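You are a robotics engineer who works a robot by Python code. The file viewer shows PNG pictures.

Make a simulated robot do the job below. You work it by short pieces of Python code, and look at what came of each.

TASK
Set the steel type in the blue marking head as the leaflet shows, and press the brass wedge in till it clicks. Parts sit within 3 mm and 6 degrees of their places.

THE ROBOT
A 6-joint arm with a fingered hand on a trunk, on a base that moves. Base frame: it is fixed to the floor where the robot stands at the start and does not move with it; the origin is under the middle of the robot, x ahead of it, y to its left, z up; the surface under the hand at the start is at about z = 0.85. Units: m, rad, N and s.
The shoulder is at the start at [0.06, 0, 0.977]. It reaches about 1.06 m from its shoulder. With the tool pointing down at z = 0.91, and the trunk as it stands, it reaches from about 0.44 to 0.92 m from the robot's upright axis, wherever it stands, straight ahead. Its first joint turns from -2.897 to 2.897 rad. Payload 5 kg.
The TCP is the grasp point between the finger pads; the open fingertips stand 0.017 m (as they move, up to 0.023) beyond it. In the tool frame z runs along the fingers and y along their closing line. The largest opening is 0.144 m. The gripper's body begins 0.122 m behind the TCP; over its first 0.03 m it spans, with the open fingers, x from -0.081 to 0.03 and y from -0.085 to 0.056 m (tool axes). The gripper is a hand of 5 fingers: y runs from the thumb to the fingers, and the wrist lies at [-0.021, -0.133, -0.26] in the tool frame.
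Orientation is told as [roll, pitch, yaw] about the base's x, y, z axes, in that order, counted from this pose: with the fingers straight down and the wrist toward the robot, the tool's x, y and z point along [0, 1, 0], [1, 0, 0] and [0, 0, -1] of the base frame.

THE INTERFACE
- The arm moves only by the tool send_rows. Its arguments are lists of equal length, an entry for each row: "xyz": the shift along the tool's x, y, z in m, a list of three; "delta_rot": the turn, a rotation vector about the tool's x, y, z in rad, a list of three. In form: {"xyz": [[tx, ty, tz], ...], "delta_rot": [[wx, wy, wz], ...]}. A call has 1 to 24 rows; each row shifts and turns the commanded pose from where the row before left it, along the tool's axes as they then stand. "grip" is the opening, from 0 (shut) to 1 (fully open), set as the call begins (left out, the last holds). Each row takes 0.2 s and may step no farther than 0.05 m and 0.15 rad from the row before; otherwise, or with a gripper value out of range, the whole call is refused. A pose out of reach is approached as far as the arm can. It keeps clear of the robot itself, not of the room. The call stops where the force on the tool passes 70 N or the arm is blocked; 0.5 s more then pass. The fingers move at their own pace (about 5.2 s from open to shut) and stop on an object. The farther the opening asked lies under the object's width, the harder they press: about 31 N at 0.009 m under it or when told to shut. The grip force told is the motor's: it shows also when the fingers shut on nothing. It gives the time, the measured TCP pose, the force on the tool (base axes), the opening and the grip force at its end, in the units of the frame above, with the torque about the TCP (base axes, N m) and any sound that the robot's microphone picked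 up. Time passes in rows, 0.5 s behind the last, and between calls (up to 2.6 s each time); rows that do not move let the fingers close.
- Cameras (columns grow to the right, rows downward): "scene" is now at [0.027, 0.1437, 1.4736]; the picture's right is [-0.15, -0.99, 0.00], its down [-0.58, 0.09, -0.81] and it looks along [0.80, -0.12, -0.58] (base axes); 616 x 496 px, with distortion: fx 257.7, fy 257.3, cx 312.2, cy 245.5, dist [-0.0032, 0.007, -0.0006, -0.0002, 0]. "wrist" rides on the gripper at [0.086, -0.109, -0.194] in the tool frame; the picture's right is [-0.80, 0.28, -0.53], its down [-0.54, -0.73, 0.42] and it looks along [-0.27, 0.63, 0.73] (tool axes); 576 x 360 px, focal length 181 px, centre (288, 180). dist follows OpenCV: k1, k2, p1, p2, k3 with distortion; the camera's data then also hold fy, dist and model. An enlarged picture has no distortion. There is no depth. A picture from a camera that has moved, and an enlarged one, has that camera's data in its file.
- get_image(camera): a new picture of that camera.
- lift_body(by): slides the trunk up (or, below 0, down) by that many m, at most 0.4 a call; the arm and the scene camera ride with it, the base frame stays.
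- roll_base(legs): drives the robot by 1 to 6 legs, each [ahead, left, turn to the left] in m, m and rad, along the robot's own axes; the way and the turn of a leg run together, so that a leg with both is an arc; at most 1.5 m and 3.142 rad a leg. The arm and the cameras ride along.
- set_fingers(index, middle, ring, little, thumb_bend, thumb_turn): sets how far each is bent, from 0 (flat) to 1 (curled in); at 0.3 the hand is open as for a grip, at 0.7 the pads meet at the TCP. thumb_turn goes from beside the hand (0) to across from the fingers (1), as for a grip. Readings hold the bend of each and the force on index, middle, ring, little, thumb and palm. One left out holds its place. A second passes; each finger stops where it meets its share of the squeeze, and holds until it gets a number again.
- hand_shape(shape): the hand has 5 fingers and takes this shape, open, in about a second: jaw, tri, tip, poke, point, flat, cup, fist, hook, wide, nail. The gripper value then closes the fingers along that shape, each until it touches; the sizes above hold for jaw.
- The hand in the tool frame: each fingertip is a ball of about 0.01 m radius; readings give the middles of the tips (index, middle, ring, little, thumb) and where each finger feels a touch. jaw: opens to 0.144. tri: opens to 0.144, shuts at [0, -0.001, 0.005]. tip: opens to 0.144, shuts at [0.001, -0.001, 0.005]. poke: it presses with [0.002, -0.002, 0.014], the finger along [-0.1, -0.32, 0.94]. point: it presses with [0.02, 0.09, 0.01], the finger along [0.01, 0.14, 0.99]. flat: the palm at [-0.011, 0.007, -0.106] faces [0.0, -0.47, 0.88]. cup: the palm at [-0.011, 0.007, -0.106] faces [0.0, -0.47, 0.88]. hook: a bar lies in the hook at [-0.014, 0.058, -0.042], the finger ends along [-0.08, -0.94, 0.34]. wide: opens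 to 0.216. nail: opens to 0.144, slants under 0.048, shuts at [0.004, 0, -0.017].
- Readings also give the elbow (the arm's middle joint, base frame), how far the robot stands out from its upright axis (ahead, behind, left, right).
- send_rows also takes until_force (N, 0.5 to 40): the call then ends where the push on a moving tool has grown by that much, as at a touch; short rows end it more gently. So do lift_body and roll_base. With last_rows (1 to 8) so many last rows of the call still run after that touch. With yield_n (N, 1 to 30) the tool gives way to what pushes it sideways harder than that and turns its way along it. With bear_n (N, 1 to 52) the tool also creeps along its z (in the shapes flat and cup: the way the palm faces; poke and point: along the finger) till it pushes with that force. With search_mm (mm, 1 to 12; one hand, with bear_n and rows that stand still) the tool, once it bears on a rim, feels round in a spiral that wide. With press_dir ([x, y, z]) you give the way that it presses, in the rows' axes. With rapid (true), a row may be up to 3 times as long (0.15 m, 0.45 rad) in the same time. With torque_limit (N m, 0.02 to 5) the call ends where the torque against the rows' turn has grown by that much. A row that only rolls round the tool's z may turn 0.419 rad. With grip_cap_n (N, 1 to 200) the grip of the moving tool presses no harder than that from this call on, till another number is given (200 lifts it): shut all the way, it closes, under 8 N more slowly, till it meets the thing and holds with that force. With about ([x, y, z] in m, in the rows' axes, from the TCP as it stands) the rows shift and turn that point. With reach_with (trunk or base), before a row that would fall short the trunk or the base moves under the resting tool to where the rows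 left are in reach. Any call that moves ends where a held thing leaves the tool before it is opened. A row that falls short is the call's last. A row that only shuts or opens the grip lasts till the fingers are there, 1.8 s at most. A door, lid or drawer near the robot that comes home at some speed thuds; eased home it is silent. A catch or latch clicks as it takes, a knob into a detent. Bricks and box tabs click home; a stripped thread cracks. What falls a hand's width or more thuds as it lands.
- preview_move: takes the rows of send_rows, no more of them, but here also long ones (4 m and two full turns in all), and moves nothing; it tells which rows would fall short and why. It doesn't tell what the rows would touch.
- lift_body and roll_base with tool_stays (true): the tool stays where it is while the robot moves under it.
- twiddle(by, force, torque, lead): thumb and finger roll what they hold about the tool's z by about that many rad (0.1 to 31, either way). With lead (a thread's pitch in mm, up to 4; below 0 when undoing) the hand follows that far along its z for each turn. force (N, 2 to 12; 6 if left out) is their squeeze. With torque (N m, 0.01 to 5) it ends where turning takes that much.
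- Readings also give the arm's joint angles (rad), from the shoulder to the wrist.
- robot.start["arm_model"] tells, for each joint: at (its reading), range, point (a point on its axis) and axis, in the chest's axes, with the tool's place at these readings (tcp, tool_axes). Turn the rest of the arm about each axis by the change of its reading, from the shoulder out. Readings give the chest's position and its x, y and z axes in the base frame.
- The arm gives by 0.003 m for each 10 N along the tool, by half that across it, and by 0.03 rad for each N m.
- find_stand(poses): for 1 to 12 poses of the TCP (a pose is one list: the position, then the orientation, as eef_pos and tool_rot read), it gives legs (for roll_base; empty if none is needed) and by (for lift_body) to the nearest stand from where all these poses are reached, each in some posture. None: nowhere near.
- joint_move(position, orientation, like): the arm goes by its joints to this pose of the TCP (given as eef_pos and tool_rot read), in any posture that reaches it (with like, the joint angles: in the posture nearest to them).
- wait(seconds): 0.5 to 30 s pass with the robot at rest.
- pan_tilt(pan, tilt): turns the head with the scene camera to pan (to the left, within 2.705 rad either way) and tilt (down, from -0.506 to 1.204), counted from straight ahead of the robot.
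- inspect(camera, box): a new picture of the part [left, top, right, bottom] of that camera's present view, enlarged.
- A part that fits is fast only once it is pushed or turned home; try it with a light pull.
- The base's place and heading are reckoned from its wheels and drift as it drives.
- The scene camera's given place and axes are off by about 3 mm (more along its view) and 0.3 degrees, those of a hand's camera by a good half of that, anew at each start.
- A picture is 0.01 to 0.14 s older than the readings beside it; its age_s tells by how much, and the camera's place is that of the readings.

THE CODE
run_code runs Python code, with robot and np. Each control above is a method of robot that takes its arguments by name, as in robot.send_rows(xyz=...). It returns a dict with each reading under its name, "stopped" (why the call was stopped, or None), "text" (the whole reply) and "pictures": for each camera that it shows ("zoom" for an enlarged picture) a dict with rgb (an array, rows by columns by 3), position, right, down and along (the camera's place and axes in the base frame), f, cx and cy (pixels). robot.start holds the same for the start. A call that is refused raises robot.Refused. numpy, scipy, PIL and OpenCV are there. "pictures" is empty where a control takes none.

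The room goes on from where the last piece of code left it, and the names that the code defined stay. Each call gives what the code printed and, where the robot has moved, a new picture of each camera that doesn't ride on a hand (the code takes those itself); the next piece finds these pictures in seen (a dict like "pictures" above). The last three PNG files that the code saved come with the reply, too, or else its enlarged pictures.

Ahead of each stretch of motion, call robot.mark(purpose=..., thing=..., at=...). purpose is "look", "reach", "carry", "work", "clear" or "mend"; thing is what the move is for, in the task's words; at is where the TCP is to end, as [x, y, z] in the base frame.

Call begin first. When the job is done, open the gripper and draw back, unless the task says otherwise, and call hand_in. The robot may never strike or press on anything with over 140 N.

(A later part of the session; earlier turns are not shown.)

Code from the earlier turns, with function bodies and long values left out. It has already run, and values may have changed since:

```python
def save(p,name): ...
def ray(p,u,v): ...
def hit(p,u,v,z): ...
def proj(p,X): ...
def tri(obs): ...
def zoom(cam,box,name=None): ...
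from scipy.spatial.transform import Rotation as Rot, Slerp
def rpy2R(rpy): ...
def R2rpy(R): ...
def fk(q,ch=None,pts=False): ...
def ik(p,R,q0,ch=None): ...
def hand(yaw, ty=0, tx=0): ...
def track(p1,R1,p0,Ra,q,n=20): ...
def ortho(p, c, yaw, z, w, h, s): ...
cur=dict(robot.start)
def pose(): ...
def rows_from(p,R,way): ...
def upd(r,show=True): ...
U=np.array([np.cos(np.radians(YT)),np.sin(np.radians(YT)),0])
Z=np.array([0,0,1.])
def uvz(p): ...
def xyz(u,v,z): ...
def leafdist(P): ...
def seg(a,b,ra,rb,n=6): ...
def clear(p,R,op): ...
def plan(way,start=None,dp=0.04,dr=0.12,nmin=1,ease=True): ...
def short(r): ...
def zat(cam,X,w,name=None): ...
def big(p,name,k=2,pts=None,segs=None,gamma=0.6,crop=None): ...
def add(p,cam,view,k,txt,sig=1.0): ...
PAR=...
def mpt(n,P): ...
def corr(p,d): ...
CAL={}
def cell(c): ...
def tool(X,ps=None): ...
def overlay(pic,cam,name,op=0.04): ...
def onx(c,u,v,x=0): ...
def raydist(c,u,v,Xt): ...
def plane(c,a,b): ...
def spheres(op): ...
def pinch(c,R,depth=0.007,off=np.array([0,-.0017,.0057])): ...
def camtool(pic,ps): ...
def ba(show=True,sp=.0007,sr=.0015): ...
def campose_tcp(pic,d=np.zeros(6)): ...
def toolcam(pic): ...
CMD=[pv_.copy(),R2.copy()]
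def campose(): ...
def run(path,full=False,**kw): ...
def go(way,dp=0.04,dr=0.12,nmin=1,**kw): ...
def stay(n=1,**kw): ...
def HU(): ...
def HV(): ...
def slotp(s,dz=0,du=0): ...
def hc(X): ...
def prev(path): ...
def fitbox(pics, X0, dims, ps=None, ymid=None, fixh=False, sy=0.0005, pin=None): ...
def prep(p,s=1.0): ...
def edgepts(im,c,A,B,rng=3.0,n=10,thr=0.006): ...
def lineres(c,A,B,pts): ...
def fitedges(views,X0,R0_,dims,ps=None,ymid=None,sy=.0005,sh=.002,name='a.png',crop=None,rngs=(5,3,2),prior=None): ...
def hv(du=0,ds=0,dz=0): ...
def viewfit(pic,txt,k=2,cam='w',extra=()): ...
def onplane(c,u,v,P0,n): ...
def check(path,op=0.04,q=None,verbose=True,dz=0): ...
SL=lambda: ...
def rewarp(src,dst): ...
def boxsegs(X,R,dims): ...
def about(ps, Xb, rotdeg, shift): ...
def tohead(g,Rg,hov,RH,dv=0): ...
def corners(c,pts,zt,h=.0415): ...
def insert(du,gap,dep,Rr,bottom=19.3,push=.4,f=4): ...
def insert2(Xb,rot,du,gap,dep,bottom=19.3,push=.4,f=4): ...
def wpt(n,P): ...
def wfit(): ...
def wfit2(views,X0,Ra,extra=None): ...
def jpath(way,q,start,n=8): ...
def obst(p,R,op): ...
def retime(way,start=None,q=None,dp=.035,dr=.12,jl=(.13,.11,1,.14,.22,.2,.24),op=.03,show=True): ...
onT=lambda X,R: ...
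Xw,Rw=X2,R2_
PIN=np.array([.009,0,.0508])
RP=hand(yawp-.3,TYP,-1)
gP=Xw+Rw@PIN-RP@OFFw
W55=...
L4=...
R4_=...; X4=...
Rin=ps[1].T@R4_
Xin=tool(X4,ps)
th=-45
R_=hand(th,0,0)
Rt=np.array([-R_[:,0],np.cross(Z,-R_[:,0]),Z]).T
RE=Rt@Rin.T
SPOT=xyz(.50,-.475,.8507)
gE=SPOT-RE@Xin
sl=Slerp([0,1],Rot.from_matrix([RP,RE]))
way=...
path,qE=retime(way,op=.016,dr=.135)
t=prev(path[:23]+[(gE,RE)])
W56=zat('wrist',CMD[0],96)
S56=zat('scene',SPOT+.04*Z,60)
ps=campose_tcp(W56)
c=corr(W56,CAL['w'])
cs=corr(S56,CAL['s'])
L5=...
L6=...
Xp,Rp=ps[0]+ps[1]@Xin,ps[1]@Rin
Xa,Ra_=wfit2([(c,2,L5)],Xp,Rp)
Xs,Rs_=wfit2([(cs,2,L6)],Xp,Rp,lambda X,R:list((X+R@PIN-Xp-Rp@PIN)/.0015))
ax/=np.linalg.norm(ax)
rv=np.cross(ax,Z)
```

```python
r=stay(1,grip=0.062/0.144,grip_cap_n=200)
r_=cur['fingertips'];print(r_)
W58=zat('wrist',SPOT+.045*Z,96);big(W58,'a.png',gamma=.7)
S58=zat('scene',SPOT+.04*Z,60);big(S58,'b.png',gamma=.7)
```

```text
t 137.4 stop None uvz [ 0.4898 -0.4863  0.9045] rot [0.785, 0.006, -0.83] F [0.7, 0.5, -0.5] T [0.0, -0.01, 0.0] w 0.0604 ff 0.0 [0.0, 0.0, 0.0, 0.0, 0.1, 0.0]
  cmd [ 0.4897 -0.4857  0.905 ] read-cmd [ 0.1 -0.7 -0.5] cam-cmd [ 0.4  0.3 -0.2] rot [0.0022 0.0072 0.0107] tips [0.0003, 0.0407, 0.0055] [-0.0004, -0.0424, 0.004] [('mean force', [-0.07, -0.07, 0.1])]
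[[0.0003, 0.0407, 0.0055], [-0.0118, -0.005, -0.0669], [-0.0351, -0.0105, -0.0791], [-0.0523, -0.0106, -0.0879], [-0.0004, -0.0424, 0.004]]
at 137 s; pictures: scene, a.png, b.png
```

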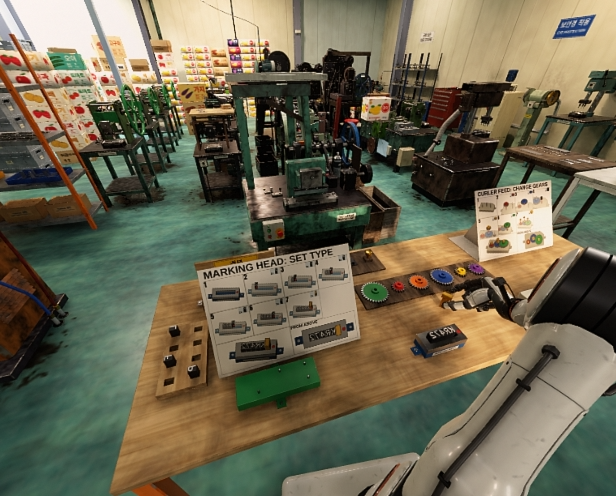

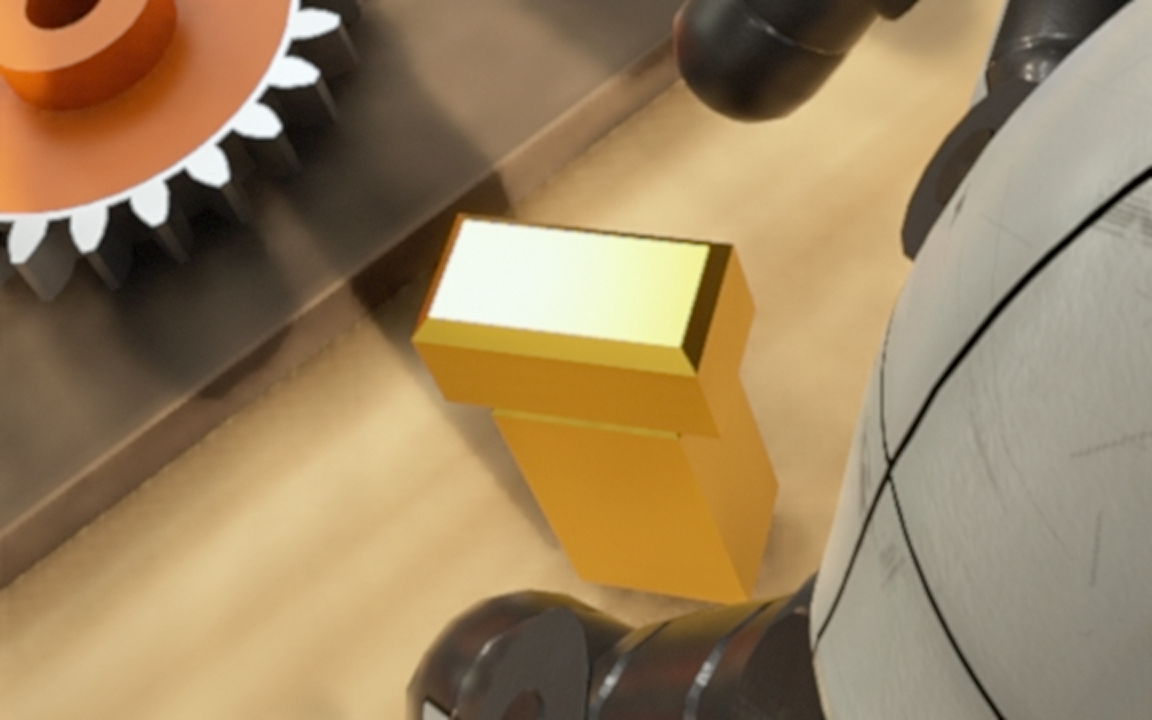

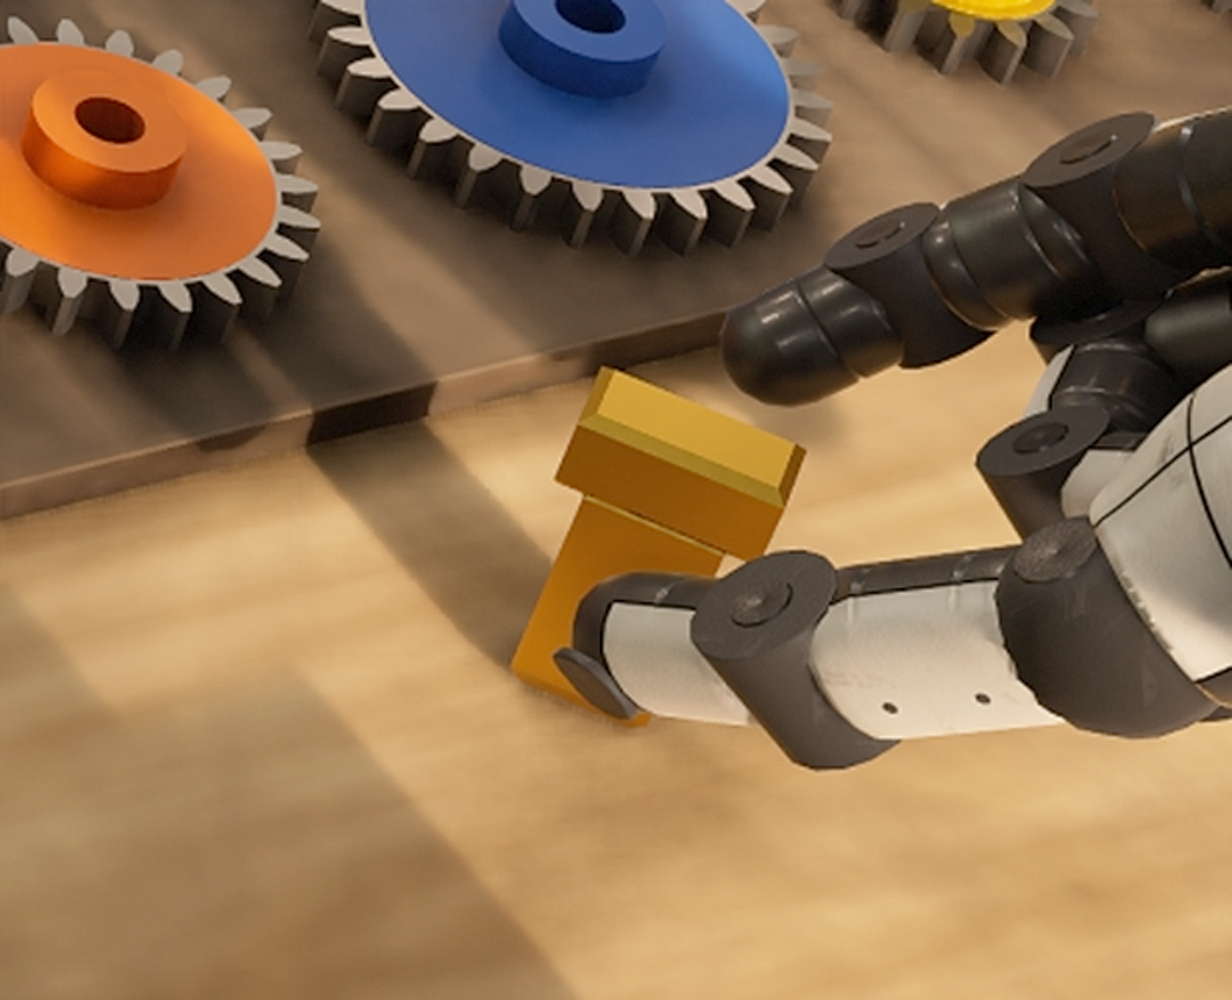

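```python
ps=campose_tcp(W58);c=corr(W58,CAL['w']);cs=corr(S58,CAL['s'])
L7=[((16,8,58),(734,244)),((16,8,45),(755,307)),((16,-8,58),(696,376)),((16,-8,45),(718,438)),((-16,-8,58),(412,340)),((-16,-8,45),(447,400)),((14,-6,60),(682,346)),((14,6,60),(711,245)),((-14,6,60),(464,220)),((-14,-6,60),(428,317)),((-11,-8,2),(579,578)),((11,8,2),(779,485))]
L8=[((-16,-8,58),(577,423)),((-16,-8,45),(555,480)),((-11,-8,2),(510,666)),((11,-8,2),(648,723)),((-16,8,58),(603,366)),((16,8,58),(807,449)),((16,-8,58),(784,508))]
ZT=.8518
stand=lambda X,R:[(X[2]-ZT)/.001,R[0,2]/.003,R[1,2]/.003]
Xa,Ra_=wfit2([(c,2,L7)],SPOT,Rt,stand);Xs,Rs_=wfit2([(cs,2,L8)],SPOT,Rt,stand)
ya=[np.degrees(np.arctan2(-R_[1,0],-R_[0,0])) for R_ in(Ra_,Rs_)];print(uvz(Xa),uvz(Xs),ya)
Xw=(2*Xa+Xs)/3;yw=np.mean(ya)
CMD[0]=ps[0].copy()
OFFw=np.array([.0005,-.0015,.0047]);RW=hand(yw-.4,-8,-2);gW=Xw+.0515*Z-RW@OFFw
sl=Slerp([0,1],Rot.from_matrix([CMD[1],RW]));p0=CMD[0].copy()
way=[(p0+.028*Z,sl(.03).as_matrix()),(gW+.05*Z,sl(.3).as_matrix()),(gW+.05*Z,sl(.8).as_matrix()),(gW+.034*Z,RW)]
path,_=retime(way,op=.055,dr=.14);t=prev(path[:23]+[(gW,RW)]);print(t[:100])
if t.startswith('every'):
    robot.mark(purpose='mend',thing='brass wedge',at=gW.tolist())
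    r=run(path,grip=0.052/0.144)
    W59=zat('wrist',Xw+.035*Z,96);big(W59,'a.png',gamma=.7)
    S59=zat('scene',Xw+.05*Z,60);big(S59,'b.png',gamma=.7)
```

```text
res [-0.  -0.6  0.4  0.4  0.6 -0.2  1.9 -0.1 -0.2 -0.3 -0.7  0.3 -1.7  0.1 -1.9  1.   0.8  0.2  1.  -1.   0.3  0.6 -0.3 -0.2  0.4 -0.6 -0.1] sd [0.3 0.1 0.5] [0.1 0.1 0.2]
res [ 0.3  0.2 -0.4 -1.2  0.8 -0.2 -0.3  1.  -0.9 -0.1 -0.1 -0.1  0.6  0.3 -0.2 -0.3 -0. ] sd [0.8 0.8 0.9] [0.1 0.1 0.5]
[ 0.4986 -0.477   0.8522] [ 0.4981 -0.4773  0.8516] [np.float64(45.39409503288718), np.float64(45.8404122999404)]
[ 0.49  -0.485  0.922] [ 1.04  0.47  0.    1.89  1.24  0.88 -1.35] ('table', 0.0365)
[ 0.491 -0.484  0.942] [ 1.05  0.46  0.    1.84  1.14  0.94 -1.37] ('table', 0.0601)
[ 0.494 -0.481  0.951] [ 1.04  0.46  0.    1.79  1.05  1.   -1.44] ('head', 0.0694)
[ 0.498 -0.478  0.957] [ 1.03  0.47  0.    1.74  0.98  1.05 -1.51] ('head', 0.0726)
[ 0.499 -0.476  0.958] [ 1.02  0.49  0.    1.69  0.91  1.11 -1.6 ] ('head', 0.0725)
[ 0.499 -0.476  0.958] [ 1.02  0.51  0.    1.64  0.84  1.17 -1.69] ('head', 0.0719)
[ 0.499 -0.476  0.958] [ 1.01  0.53  0.    1.59  0.77  1.22 -1.78] ('head', 0.0723)
[ 0.499 -0.476  0.958] [ 1.    0.55  0.    1.54  0.7   1.27 -1.86] ('head', 0.0737)
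[ 0.499 -0.476  0.958] [ 0.98  0.56  0.    1.5   0.63  1.32 -1.95] ('head', 0.076)
[ 0.499 -0.476  0.958] [ 0.97  0.58  0.    1.46  0.56  1.36 -2.04] ('head', 0.0792)
[ 0.499 -0.476  0.958] [ 0.95  0.58  0.    1.43  0.5   1.4  -2.13] ('head', 0.083)
[ 0.499 -0.476  0.957] [ 0.93  0.59  0.    1.4   0.44  1.43 -2.23] ('head', 0.0867)
[ 0.499 -0.476  0.951] [ 0.91  0.6   0.    1.38  0.38  1.44 -2.32] ('orange', 0.0823)
[ 0.499 -0.476  0.946] [ 0.9   0.6   0.    1.38  0.35  1.45 -2.39] ('orange', 0.0775)
[ 0.499 -0.476  0.942] [ 0.89  0.6   0.    1.38  0.33  1.45 -2.43] ('board', 0.0747)
rows 15 max err 9.944936828067335e-09
every row is in reach
fingertips at the last pose, as now bent (base frame): [[0.594, -0.368, 0.903]
t 140.8 stop None uvz [ 0.5002 -0.4753  0.9413] rot [-0.135, -0.039, 0.797] F [-0.8, -0.4, -0.2] T [0.01, 0.03, 0.01] w 0.0491 ff 0.1 [0.0, 0.0, 0.0, 0.1, 0.1, 0.0]
  cmd [ 0.4994 -0.4762  0.9423] read-cmd [ 0.9  0.9 -1. ] cam-cmd [1.8 0.1 0.7] rot [ 0.0048 -0.0009  0.0083] tips [0.0002, 0.0357, 0.0055] [0.001, -0.0368, 0.0048] []
at 141 s; pictures: scene, a.png, b.png
```

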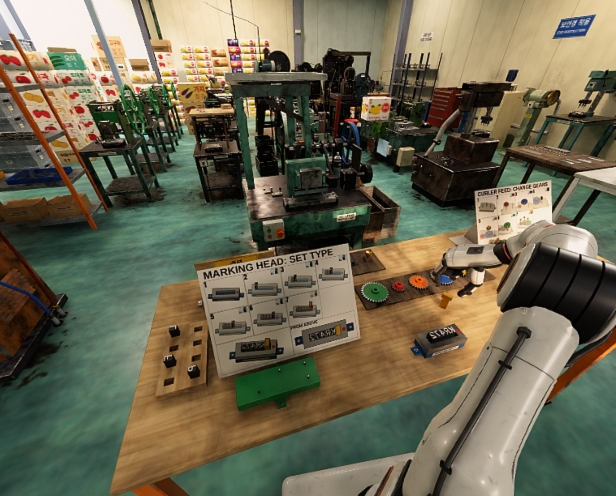

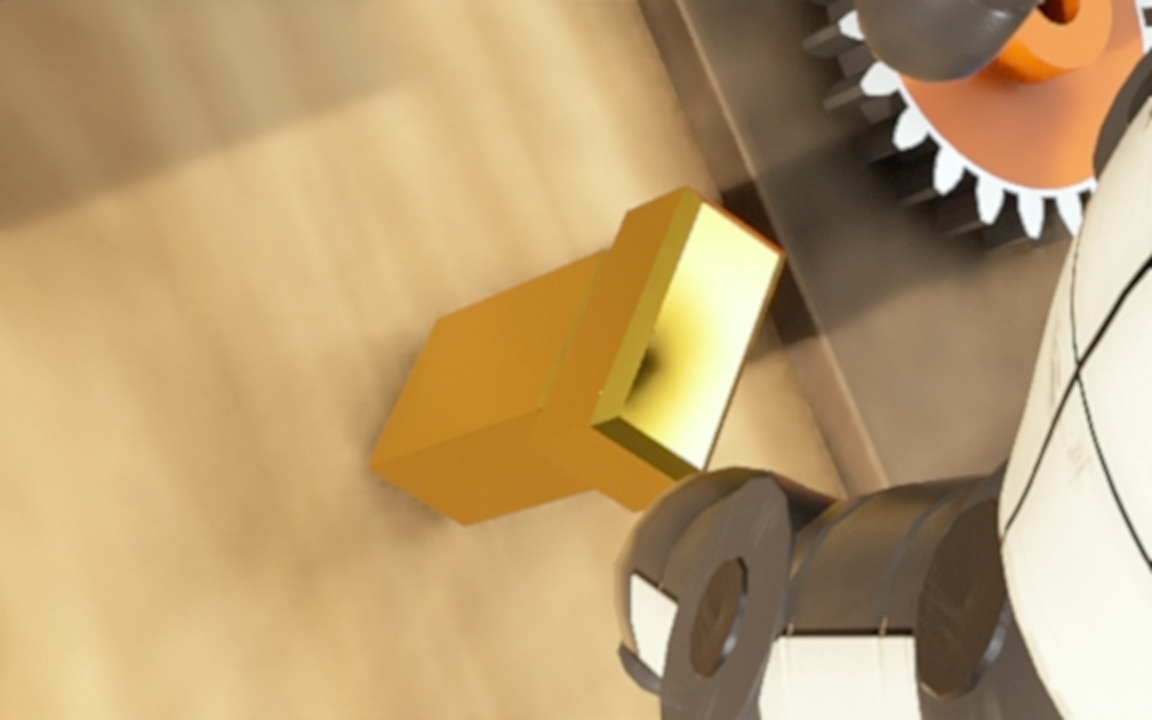

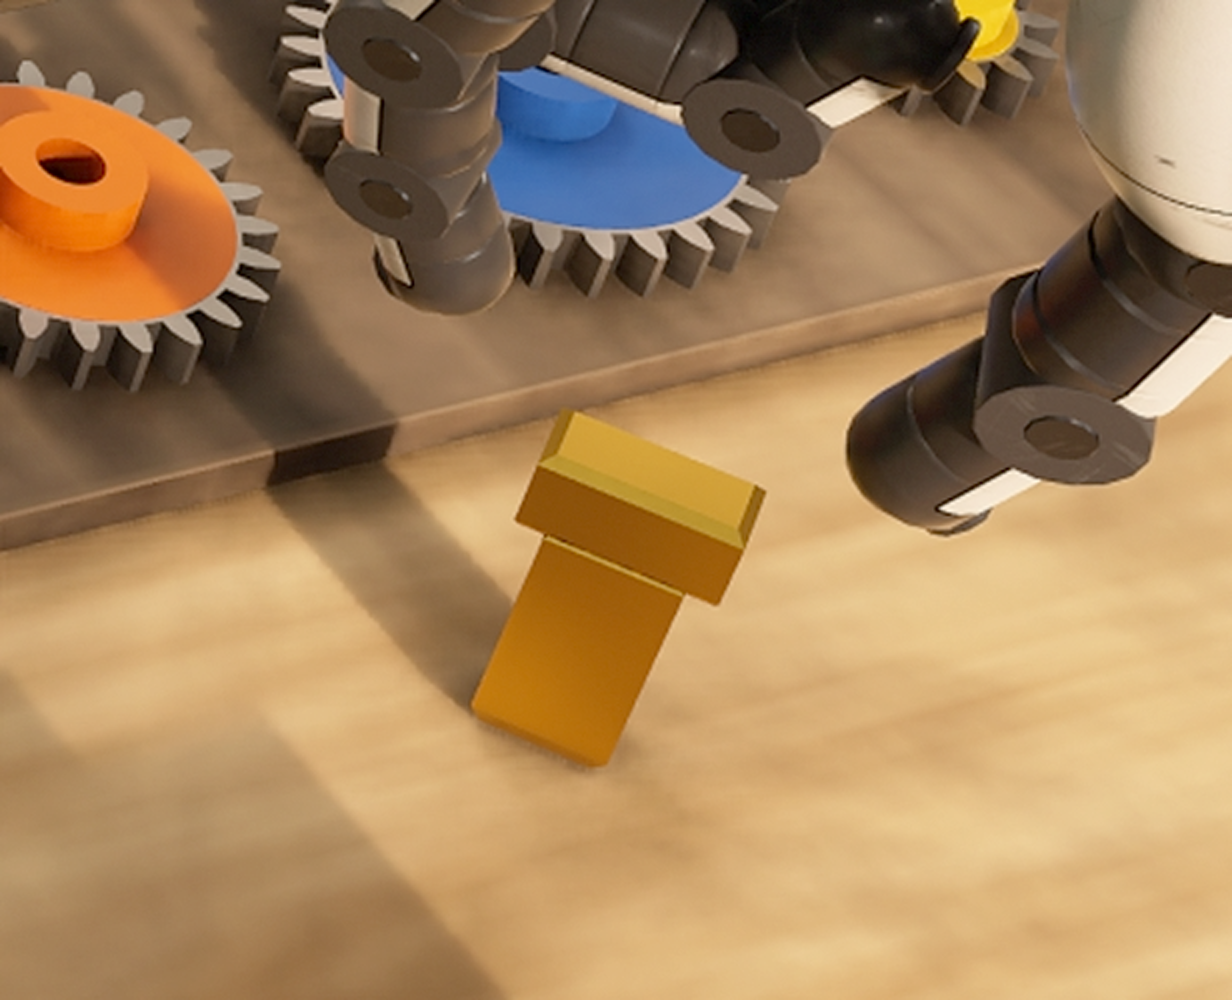

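```python
ps=campose_tcp(W59);c=corr(W59,CAL['w'])
L9=[((-16,-8,58),(688,186)),((-16,-8,45),(626,212)),((16,-8,58),(590,425)),((16,8,45),(637,513)),((14,-6,60),(616,416)),((14,6,60),(702,469)),((-14,6,60),(780,255)),((-14,-6,60),(702,202)),((-11,-8,2),(437,320)),((11,-8,2),(368,467)),((11,8,2),(465,526))]
Xa,Ra_=wfit2([(c,2,L9)],Xw,Ra_,lambda X,R:stand(X,R)+list((X-Xw)/.001));print(uvz(Xa-Xw),np.degrees(np.arctan2(-Ra_[1,0],-Ra_[0,0])))
CMD[0]=ps[0].copy();gW=Xa+.0515*Z-RW@OFFw
robot.mark(purpose='reach',thing='brass wedge',at=gW.tolist())
r=go([(gW+.022*Z,RW),(gW,RW)],dp=0.009,until_force=4)
W60=zat('wrist',Xw+.035*Z,96);big(W60,'a.png',gamma=.7)
if not r['stopped'] and abs(cur['fingertips'][0][0])<.002 and np.linalg.norm(campose()[0]-CMD[0])<.0028:
    r=stay(1,grip=0,grip_cap_n=28)
    W61=zat('wrist',Xw+.035*Z,96);big(W61,'b.png',gamma=.7)
S61=zat('scene',Xw+.05*Z,60);big(S61,'c.png',gamma=.7)
```

```text
res [-0.8 -0.8  0.3 -0.6 -0.4  0.6 -1.4 -0.   2.4 -0.4 -0.2 -0.6 -1.1  0.5  0.9  0.9  0.1 -0.6 -0.5  0.4  0.4  0.4  0.1 -0.6  0.  -0.  -0.9 -0.1] sd [0.3 0.1 0.5] [0.1 0.1 0.2]
[-0.0001 -0.0009 -0.0001] 45.54505302587969
t 142.7 stop None uvz [ 0.4989 -0.4778  0.9054] rot [-0.132, -0.041, 0.796] F [0.3, 0.6, -0.2] T [-0.04, 0.0, -0.03] w 0.0491 ff 0.1 [0.1, 0.1, 0.0, 0.0, 0.0, 0.0]
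  cmd [ 0.4992 -0.4771  0.9082] read-cmd [-0.4 -0.7 -2.8] cam-cmd [-1.   1.5 -1.7] rot [ 0.0064 -0.0013  0.0064] tips [0.0002, 0.0357, 0.0055] [0.001, -0.0368, 0.0048] []
t 144.4 stop None uvz [ 0.4987 -0.4779  0.9054] rot [-0.133, -0.041, 0.796] F [-0.2, 0.1, 0.0] T [0.02, 0.03, 0.02] w 0.0248 ff 28.4 [27.5, 0.0, 0.0, 0.1, 27.9, 0.0]
  cmd [ 0.4992 -0.4771  0.9082] read-cmd [-0.5 -0.8 -2.8] cam-cmd [-1.   1.4 -1.6] rot [ 0.0059 -0.0019  0.0063] tips [-0.0006, 0.0223, 0.0059] [0.0001, -0.0237, 0.0038] [('mean force', [0.18, 0.07, 0.22]), ('touch', [[0.0, 0.0158, 0.0054], None, None, None, [0.0001, -0.0162, 0.0044]])]
at 144 s; pictures: scene, a.png, b.png, c.png
```

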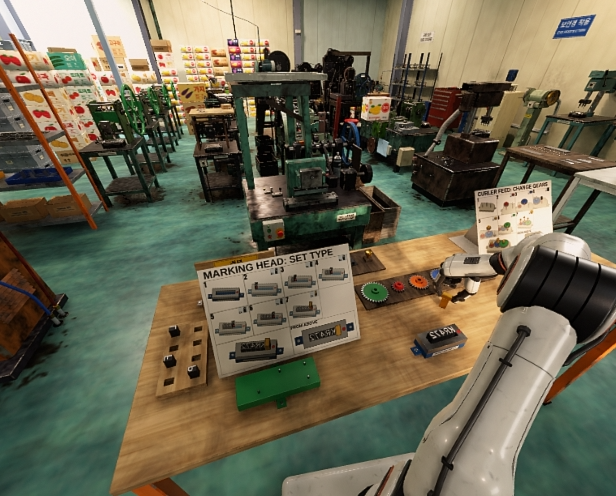

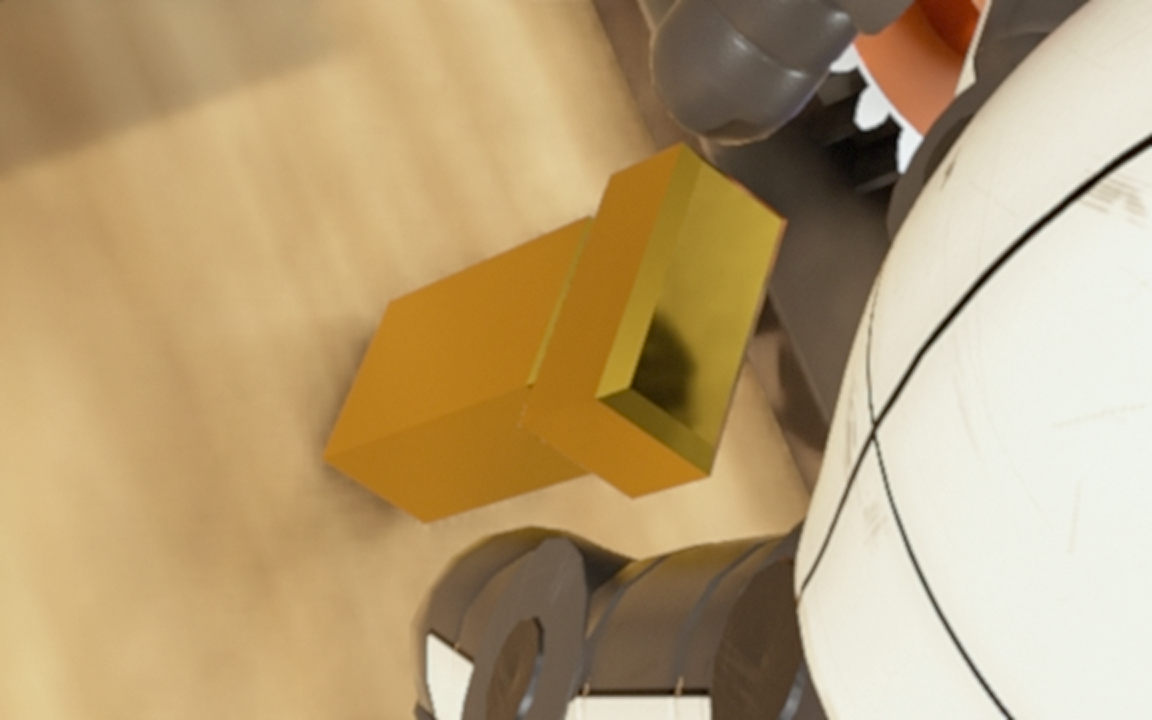

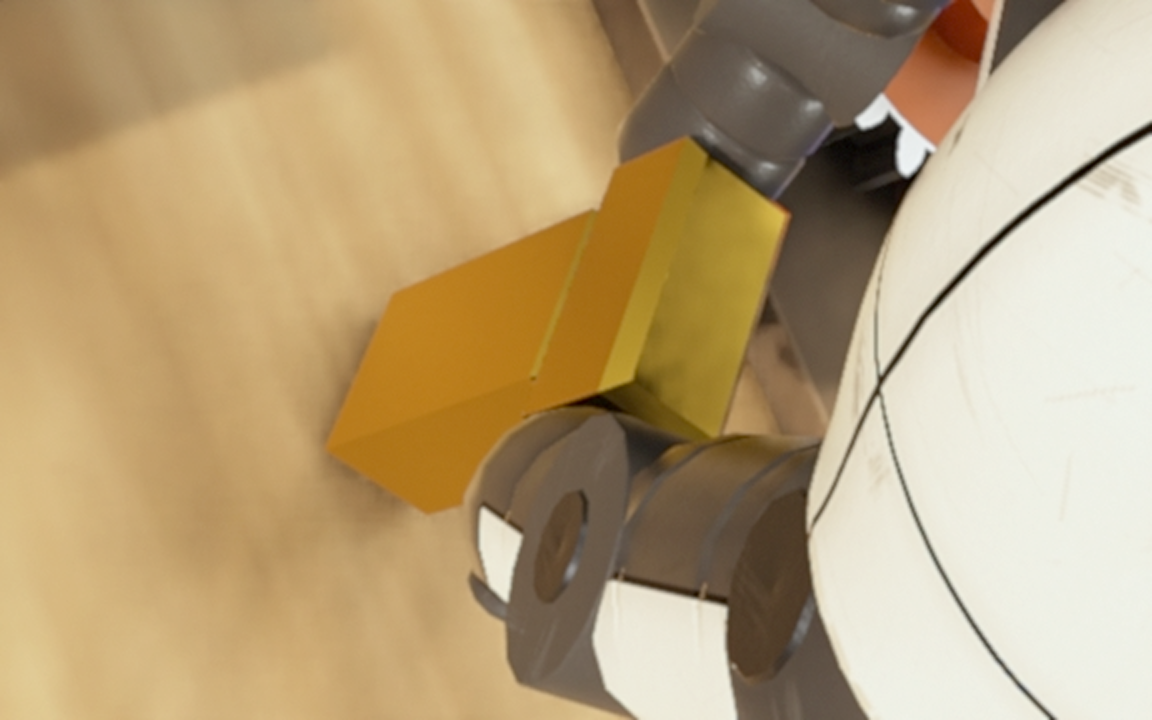

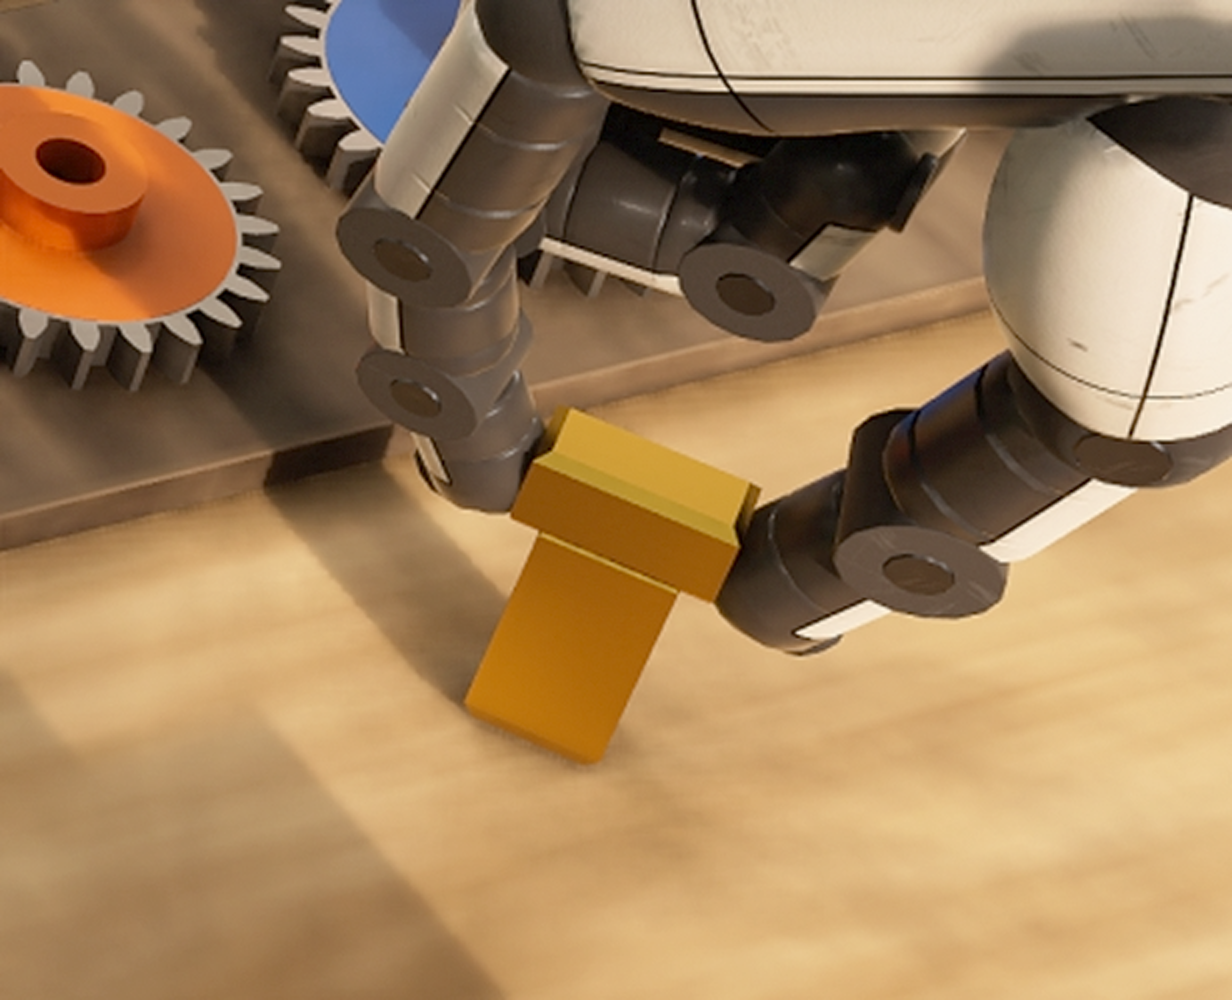

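```python
ps=campose_tcp(W61);c=corr(W61,CAL['w'])
LA=[((16,8,58),(687,136)),((16,8,45),(613,169)),((-16,8,58),(598,391)),((-14,6,60),(633,380)),((14,-6,60),(787,214)),((11,8,2),(393,294)),((-11,8,2),(326,448)),((-11,-8,2),(429,514))]
ymid=lambda ps:(lambda X,R:[(tool(X+R@[0,0,.05],ps)[1]+.0003)/.0004])
Xa,Ra_=wfit2([(c,2,LA)],Xa,Ra_@np.diag([-1,-1,1.]),lambda X,R:ymid(ps)(X,R)+[R[0,2]/.008,R[1,2]/.008])
Xin,Rin=tool(Xa,ps),ps[1].T@Ra_;print(uvz(Xa),'pinch in wedge',(ps[0]+ps[1]@[0,-.0003,.0049]-Xa)@Ra_)
Bh=np.array([HU(),HV(),Z]).T
RH=Bh@Rin.T@ps[1].T@CMD[1];print(np.degrees(R2rpy(RH)))
CMD[0]=ps[0].copy();hov=slotp(.0935,.011)-Bh@Rin.T@Xin;p0=CMD[0].copy();sl=Slerp([0,1],Rot.from_matrix([CMD[1],RH]))
way=[(p0+.04*Z,sl(.05).as_matrix()),((p0+hov)/2*[1,1,0]+(hov[2]+.026)*Z,sl(.5).as_matrix()),(hov+hv(1,1.5,21),RH),(hov,RH)]
path,_=retime(way,op=.032,dp=.03);t=prev(path+[(hov-.035*Z,RH)]);print(t[:100],[hc(p_+R_@Xin).round(0) for p_,R_ in path])
if t.startswith('every'):
    robot.mark(purpose='carry',thing='brass wedge',at=(slotp(.0887,-.016)-RH@Xin).tolist())
    r=run(path)
    W62=zat('wrist',slotp(0.045,0.0),150);big(W62,'a.png')
    W63=zat('wrist',slotp(0.085,0.03),96);big(W63,'b.png',gamma=.6)
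    S62=zat('scene',slotp(0.055,0.02),60);big(S62,'c.png')
```

```text
res [ 0.2 -0.1  1.1 -0.7  0.8  0.1 -0.6 -0.1 -1.2  0.3  0.  -0.7 -0.2  0.9 -0.2  0.5  0.4 -0.8 -0.5] sd [0.4 0.1 0.5] [0.1 0.2 0.3]
[ 0.4986 -0.4755  0.8519] pinch in wedge [-0.0002 -0.0006  0.0498]
[-7.9167 -1.5945  7.815 ]
[ 0.498 -0.476  0.92 ] [ 0.89  0.62  0.    1.41  0.36  1.4  -2.44] ('table', 0.0531)
[ 0.498 -0.476  0.946] [ 0.89  0.58  0.    1.4   0.34  1.42 -2.4 ] ('table', 0.0797)
[ 0.486 -0.469  0.965] [ 0.9   0.49  0.    1.49  0.38  1.35 -2.31] ('head', 0.0885)
[ 0.466 -0.457  0.976] [ 0.92  0.39  0.    1.61  0.41  1.28 -2.25] ('head', 0.0816)
[ 0.443 -0.445  0.983] [ 0.94  0.3   0.    1.72  0.45  1.21 -2.2 ] ('head', 0.0777)
[ 0.421 -0.432  0.983] [ 0.96  0.2   0.    1.85  0.49  1.12 -2.13] ('types', 0.0654)
[ 0.397 -0.42   0.982] [ 0.98  0.11  0.    1.96  0.53  1.04 -2.06] ('types', 0.0569)
[ 0.381 -0.411  0.979] [ 0.99  0.04  0.    2.05  0.57  0.95 -1.97] ('types', 0.0506)
[ 0.378 -0.408  0.968] [ 0.99  0.03  0.    2.09  0.6   0.89 -1.96] ('types', 0.0385)
[ 0.377 -0.407  0.957] [ 0.99  0.05  0.    2.11  0.63  0.87 -1.98] ('types', 0.0285)
rows 10 max err 7.023138842327043e-09
every row is in reach
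fingertips at the last pose, as now bent (base frame): [[0.455, -0.348, 0.917] [array([122., 161., -26.]), array([122., 161.,   0.]), array([109., 154.,  18.]), array([ 89., 143.,  30.]), array([ 66., 130.,  37.]), array([ 43., 118.,  37.]), array([ 20., 106.,  36.]), array([ 3., 97., 33.]), array([-0., 94., 22.]), array([-0., 94., 11.])]
t 147.7 stop None uvz [ 0.3748 -0.4099  0.9585] rot [-0.137, -0.024, 0.148] F [0.2, 0.4, -2.5] T [-0.05, 0.04, -0.02] w 0.0244 ff 27.4 [26.5, 0.1, 0.1, 0.0, 26.5, 0.1]
  cmd [ 0.3774 -0.4075  0.9572] read-cmd [-2.6 -2.4  1.3] cam-cmd [-2.5 -2.3  2. ] rot [0.0007 0.0045 0.009 ] tips [0.0018, 0.0227, 0.0058] [0.0013, -0.0245, 0.0039] [('touch', [[0.002, 0.0154, 0.006], None, None, None, [0.0009, -0.0153, 0.0032]])]
at 148 s; pictures: scene, a.png, b.png, c.png
```

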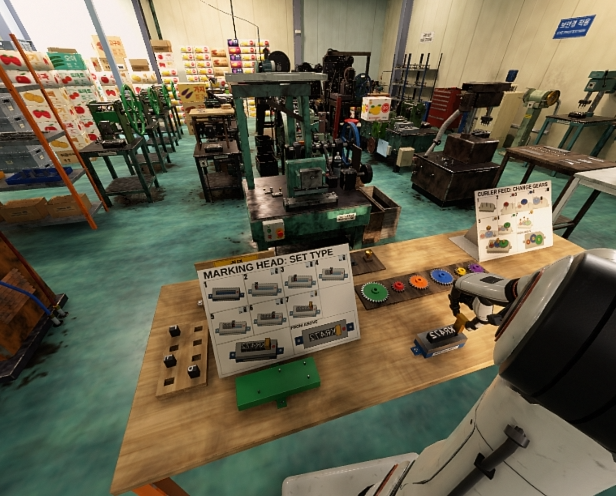

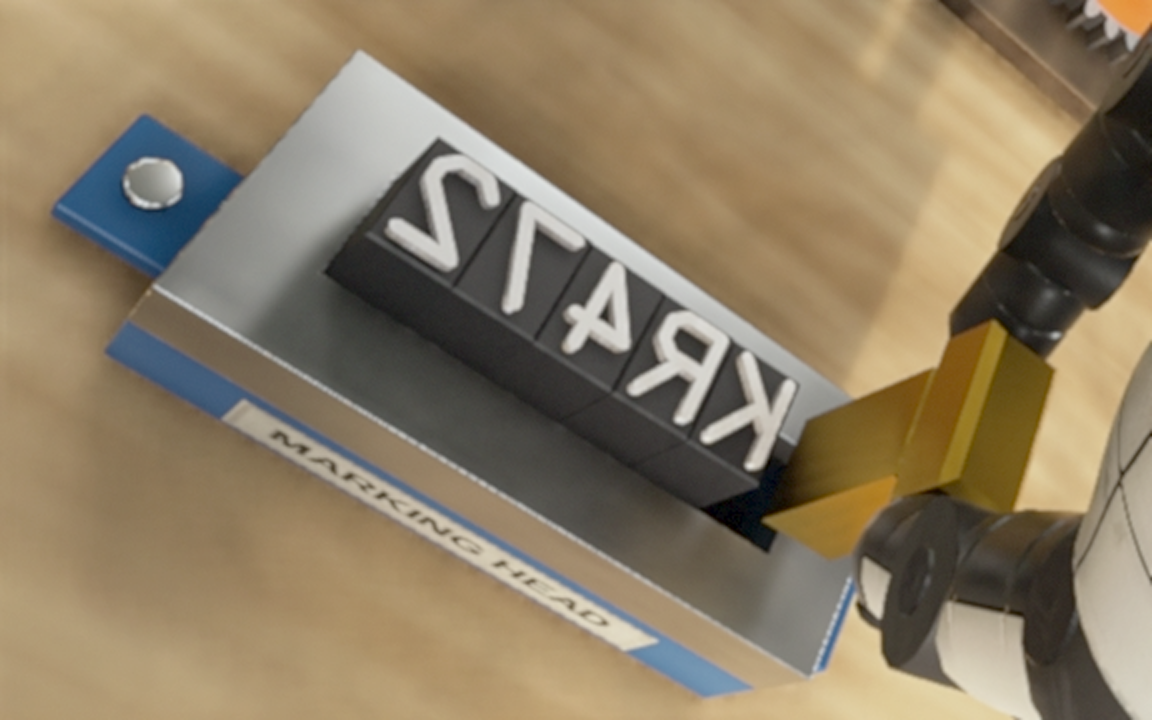

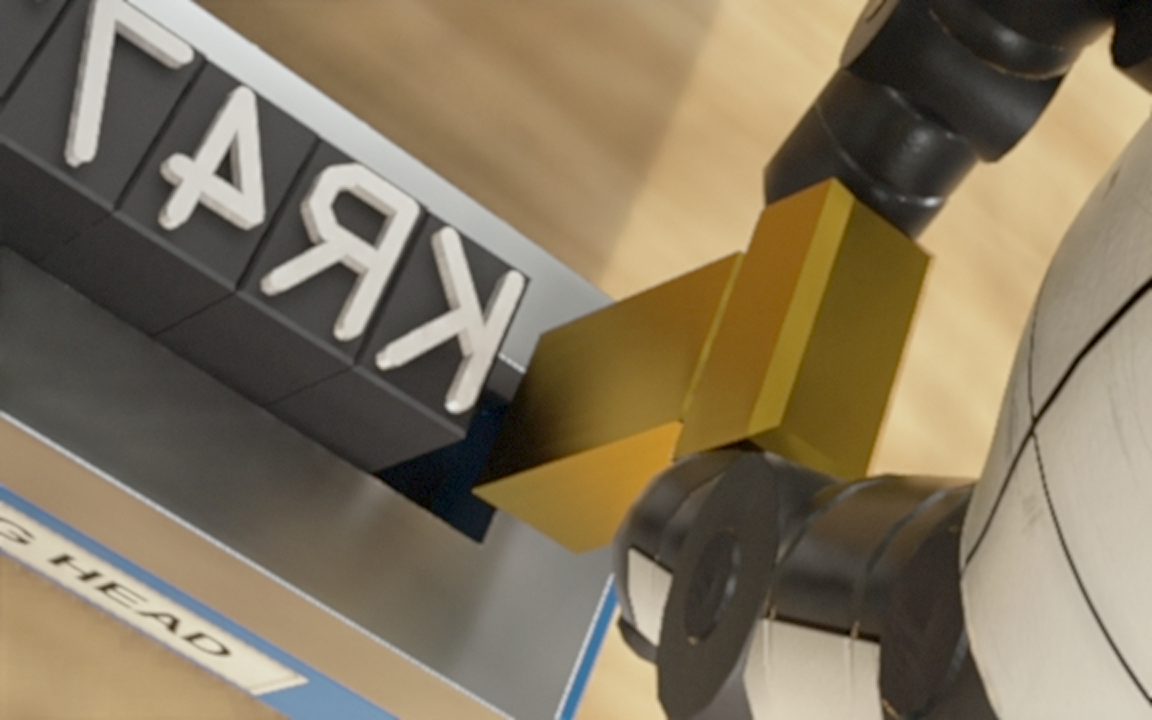

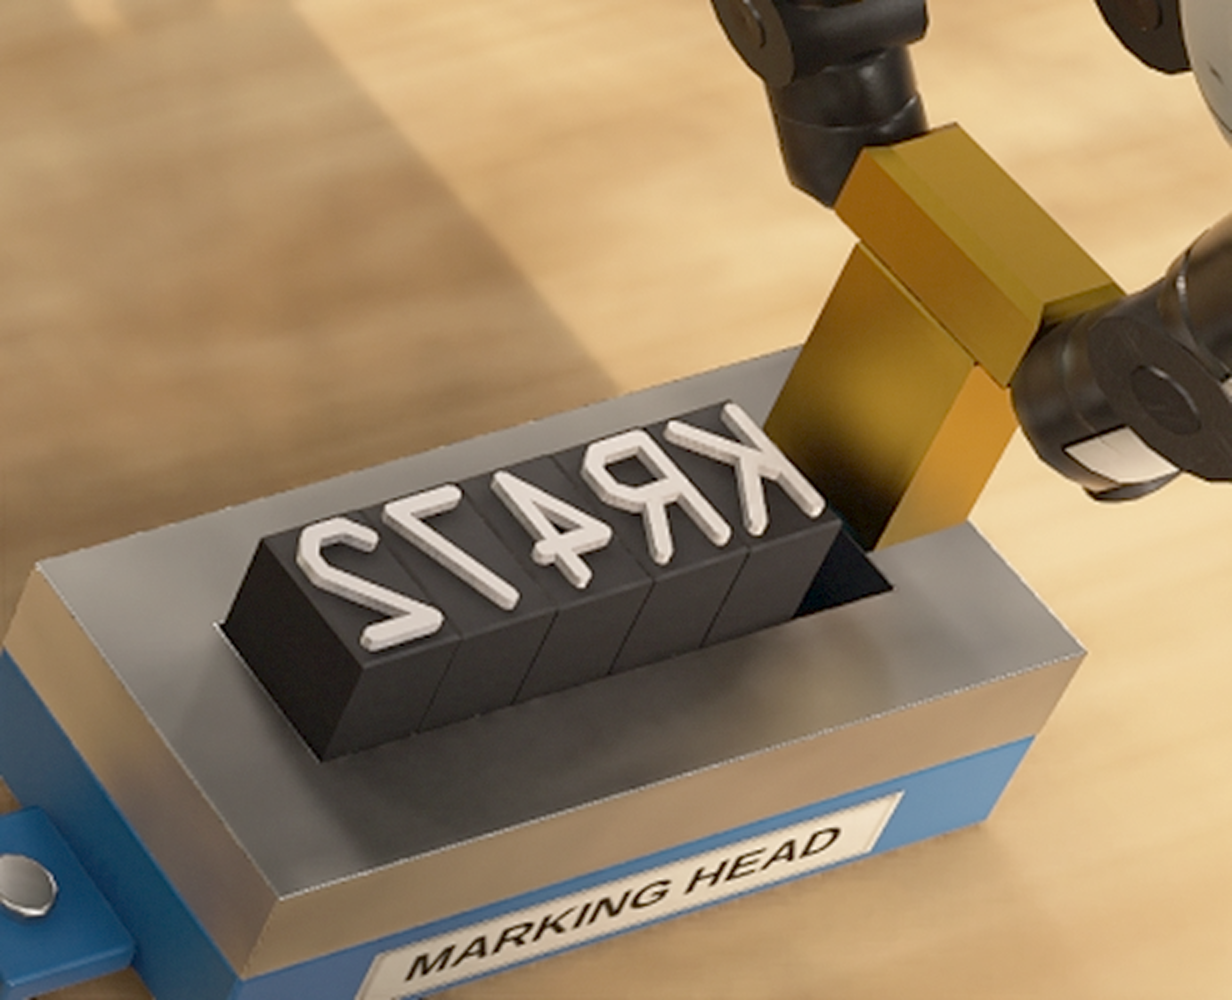

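```python
d=viewfit(W62,'HtFL 359 49;HtNL 152 287;HbNL 104 350;HtNR 809 679;HbNR 703 698;HsNL 323 273',extra=((W63,'HsNR 482 544'),))
c=corr(W63,CAL['w']+d);ps=campose_tcp(W63,d)
ds=viewfit(S62,'HtFL 36 563;HtNL 278 898;HtNR 1087 653;HbNR 986 821;HsFL 215 625;HsNL 322 763;HsNR 895 589',cam='s');cs=corr(S62,CAL['s']+ds)
LB=[((16,8,58),(834,177)),((16,8,45),(763,209)),((-16,8,58),(747,436)),((-14,6,60),(780,426)),((14,-6,60),(930,257)),((11,8,2),(541,335)),((-11,8,2),(471,491)),((-11,-8,2),(578,554))]
LC=[((16,8,58),(862,151)),((16,8,45),(834,207)),((-16,8,45),(1006,388)),((-11,8,2),(872,550)),((-11,-8,2),(969,521)),((16,-8,58),(957,123))]
Xa,Ra_=wfit2([(c,2,LB)],ps[0]+ps[1]@Xin,Bh,lambda X,R:[tool(X+R@[0,0,.05],ps)[1]/.0004]);Xs,Rs_=wfit2([(c,2,LB),(cs,2,LC)],Xa,Ra_)
rv=lambda R:np.degrees(Rot.from_matrix(Bh.T@R).as_rotvec())
print(hc(Xa),rv(Ra_),hc(Xs),rv(Rs_),'pred',hc(ps[0]+ps[1]@Xin))
corners(c,{'tKFR':(529,279),'tKNR':(464,439)},PAR['hz']+.021);corners(c,{'tKrim':(374,473),'tend':(482,544)},PAR['hz'])
Xm=(Xa+Xs)/2;rm=(rv(Ra_)+rv(Rs_))/2;h_=hc(Xm)
if np.linalg.norm(Xa-Xs)<.0012 and np.abs(rm).max()<3:
    CMD[0]=ps[0].copy();Xin=tool(Xm,ps)
    r=go([about(ps,Xm,-rm,hv(-h_[0],88.9-h_[1],2.5-h_[2]))],dp=.005)
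    W64=zat('wrist',slotp(0.045,0.0),155);big(W64,'a.png')
    W65=zat('wrist',slotp(0.08,0.022),96);big(W65,'b.png',gamma=.6)
    S64=zat('scene',slotp(0.055,0.02),60);big(S64,'c.png')
```

```text
view [ 0.0002 -0.0003  0.0021  0.0003 -0.0001 -0.0022] res 1.8
view [ 0.0007  0.0003  0.0006 -0.0003 -0.0004 -0.0004] res 1.9
res [-0.   0.9 -1.   0.5 -0.1  0.2 -0.3 -0.8  1.3 -0.4 -0.7 -1.1  1.5  0.  -0.7  0.7 -0.1] sd [0.3 0.2 0.5] [0.2 0.2 0.3]
res [ 0.1  0.5 -0.8  0.2 -0.5  0.4 -0.6 -0.6  1.8 -0.7 -0.1 -1.3  1.8  0.  -0.2  0.7  1.  -1.5 -0.3  1.2 -0.5  0.9  1.7  1.4 -1.9  1.3 -0.4 -1.2] sd [0.2 0.2 0.3] [0.1 0.1 0.2]
[-1.0077 95.3317 11.563 ] [0.124  0.2723 1.0234] [-1.2194 95.1509 12.1681] [-0.0529  0.1154  1.004 ] pred [-1.3895 96.6549 11.8884]
   tKFR [11.02 79.6  21.  ]
   tKNR [-10.76  80.54  21.  ]
   tKrim [-10.99  80.43   0.  ]
   tend [-11.26  97.52   0.  ]
t 148.8 stop None uvz [ 0.377  -0.404   0.9468] rot [-0.138, -0.03, 0.13] F [-0.3, 0.4, -1.7] T [-0.01, -0.01, 0.0] w 0.0244 ff 28.0 [26.5, 0.1, 0.1, 0.0, 26.4, 0.0]
  cmd [ 0.3775 -0.4041  0.9488] read-cmd [-0.5  0.1 -2. ] cam-cmd [-1.1  0.2  1.3] rot [-0.0014  0.0049  0.0126] tips [0.0018, 0.0227, 0.0058] [0.0013, -0.0245, 0.0039] [('touch', [[0.0019, 0.0158, 0.0055], None, None, None, [0.0009, -0.0162, 0.0045]])]
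at 149 s; pictures: scene, a.png, b.png, c.png
```

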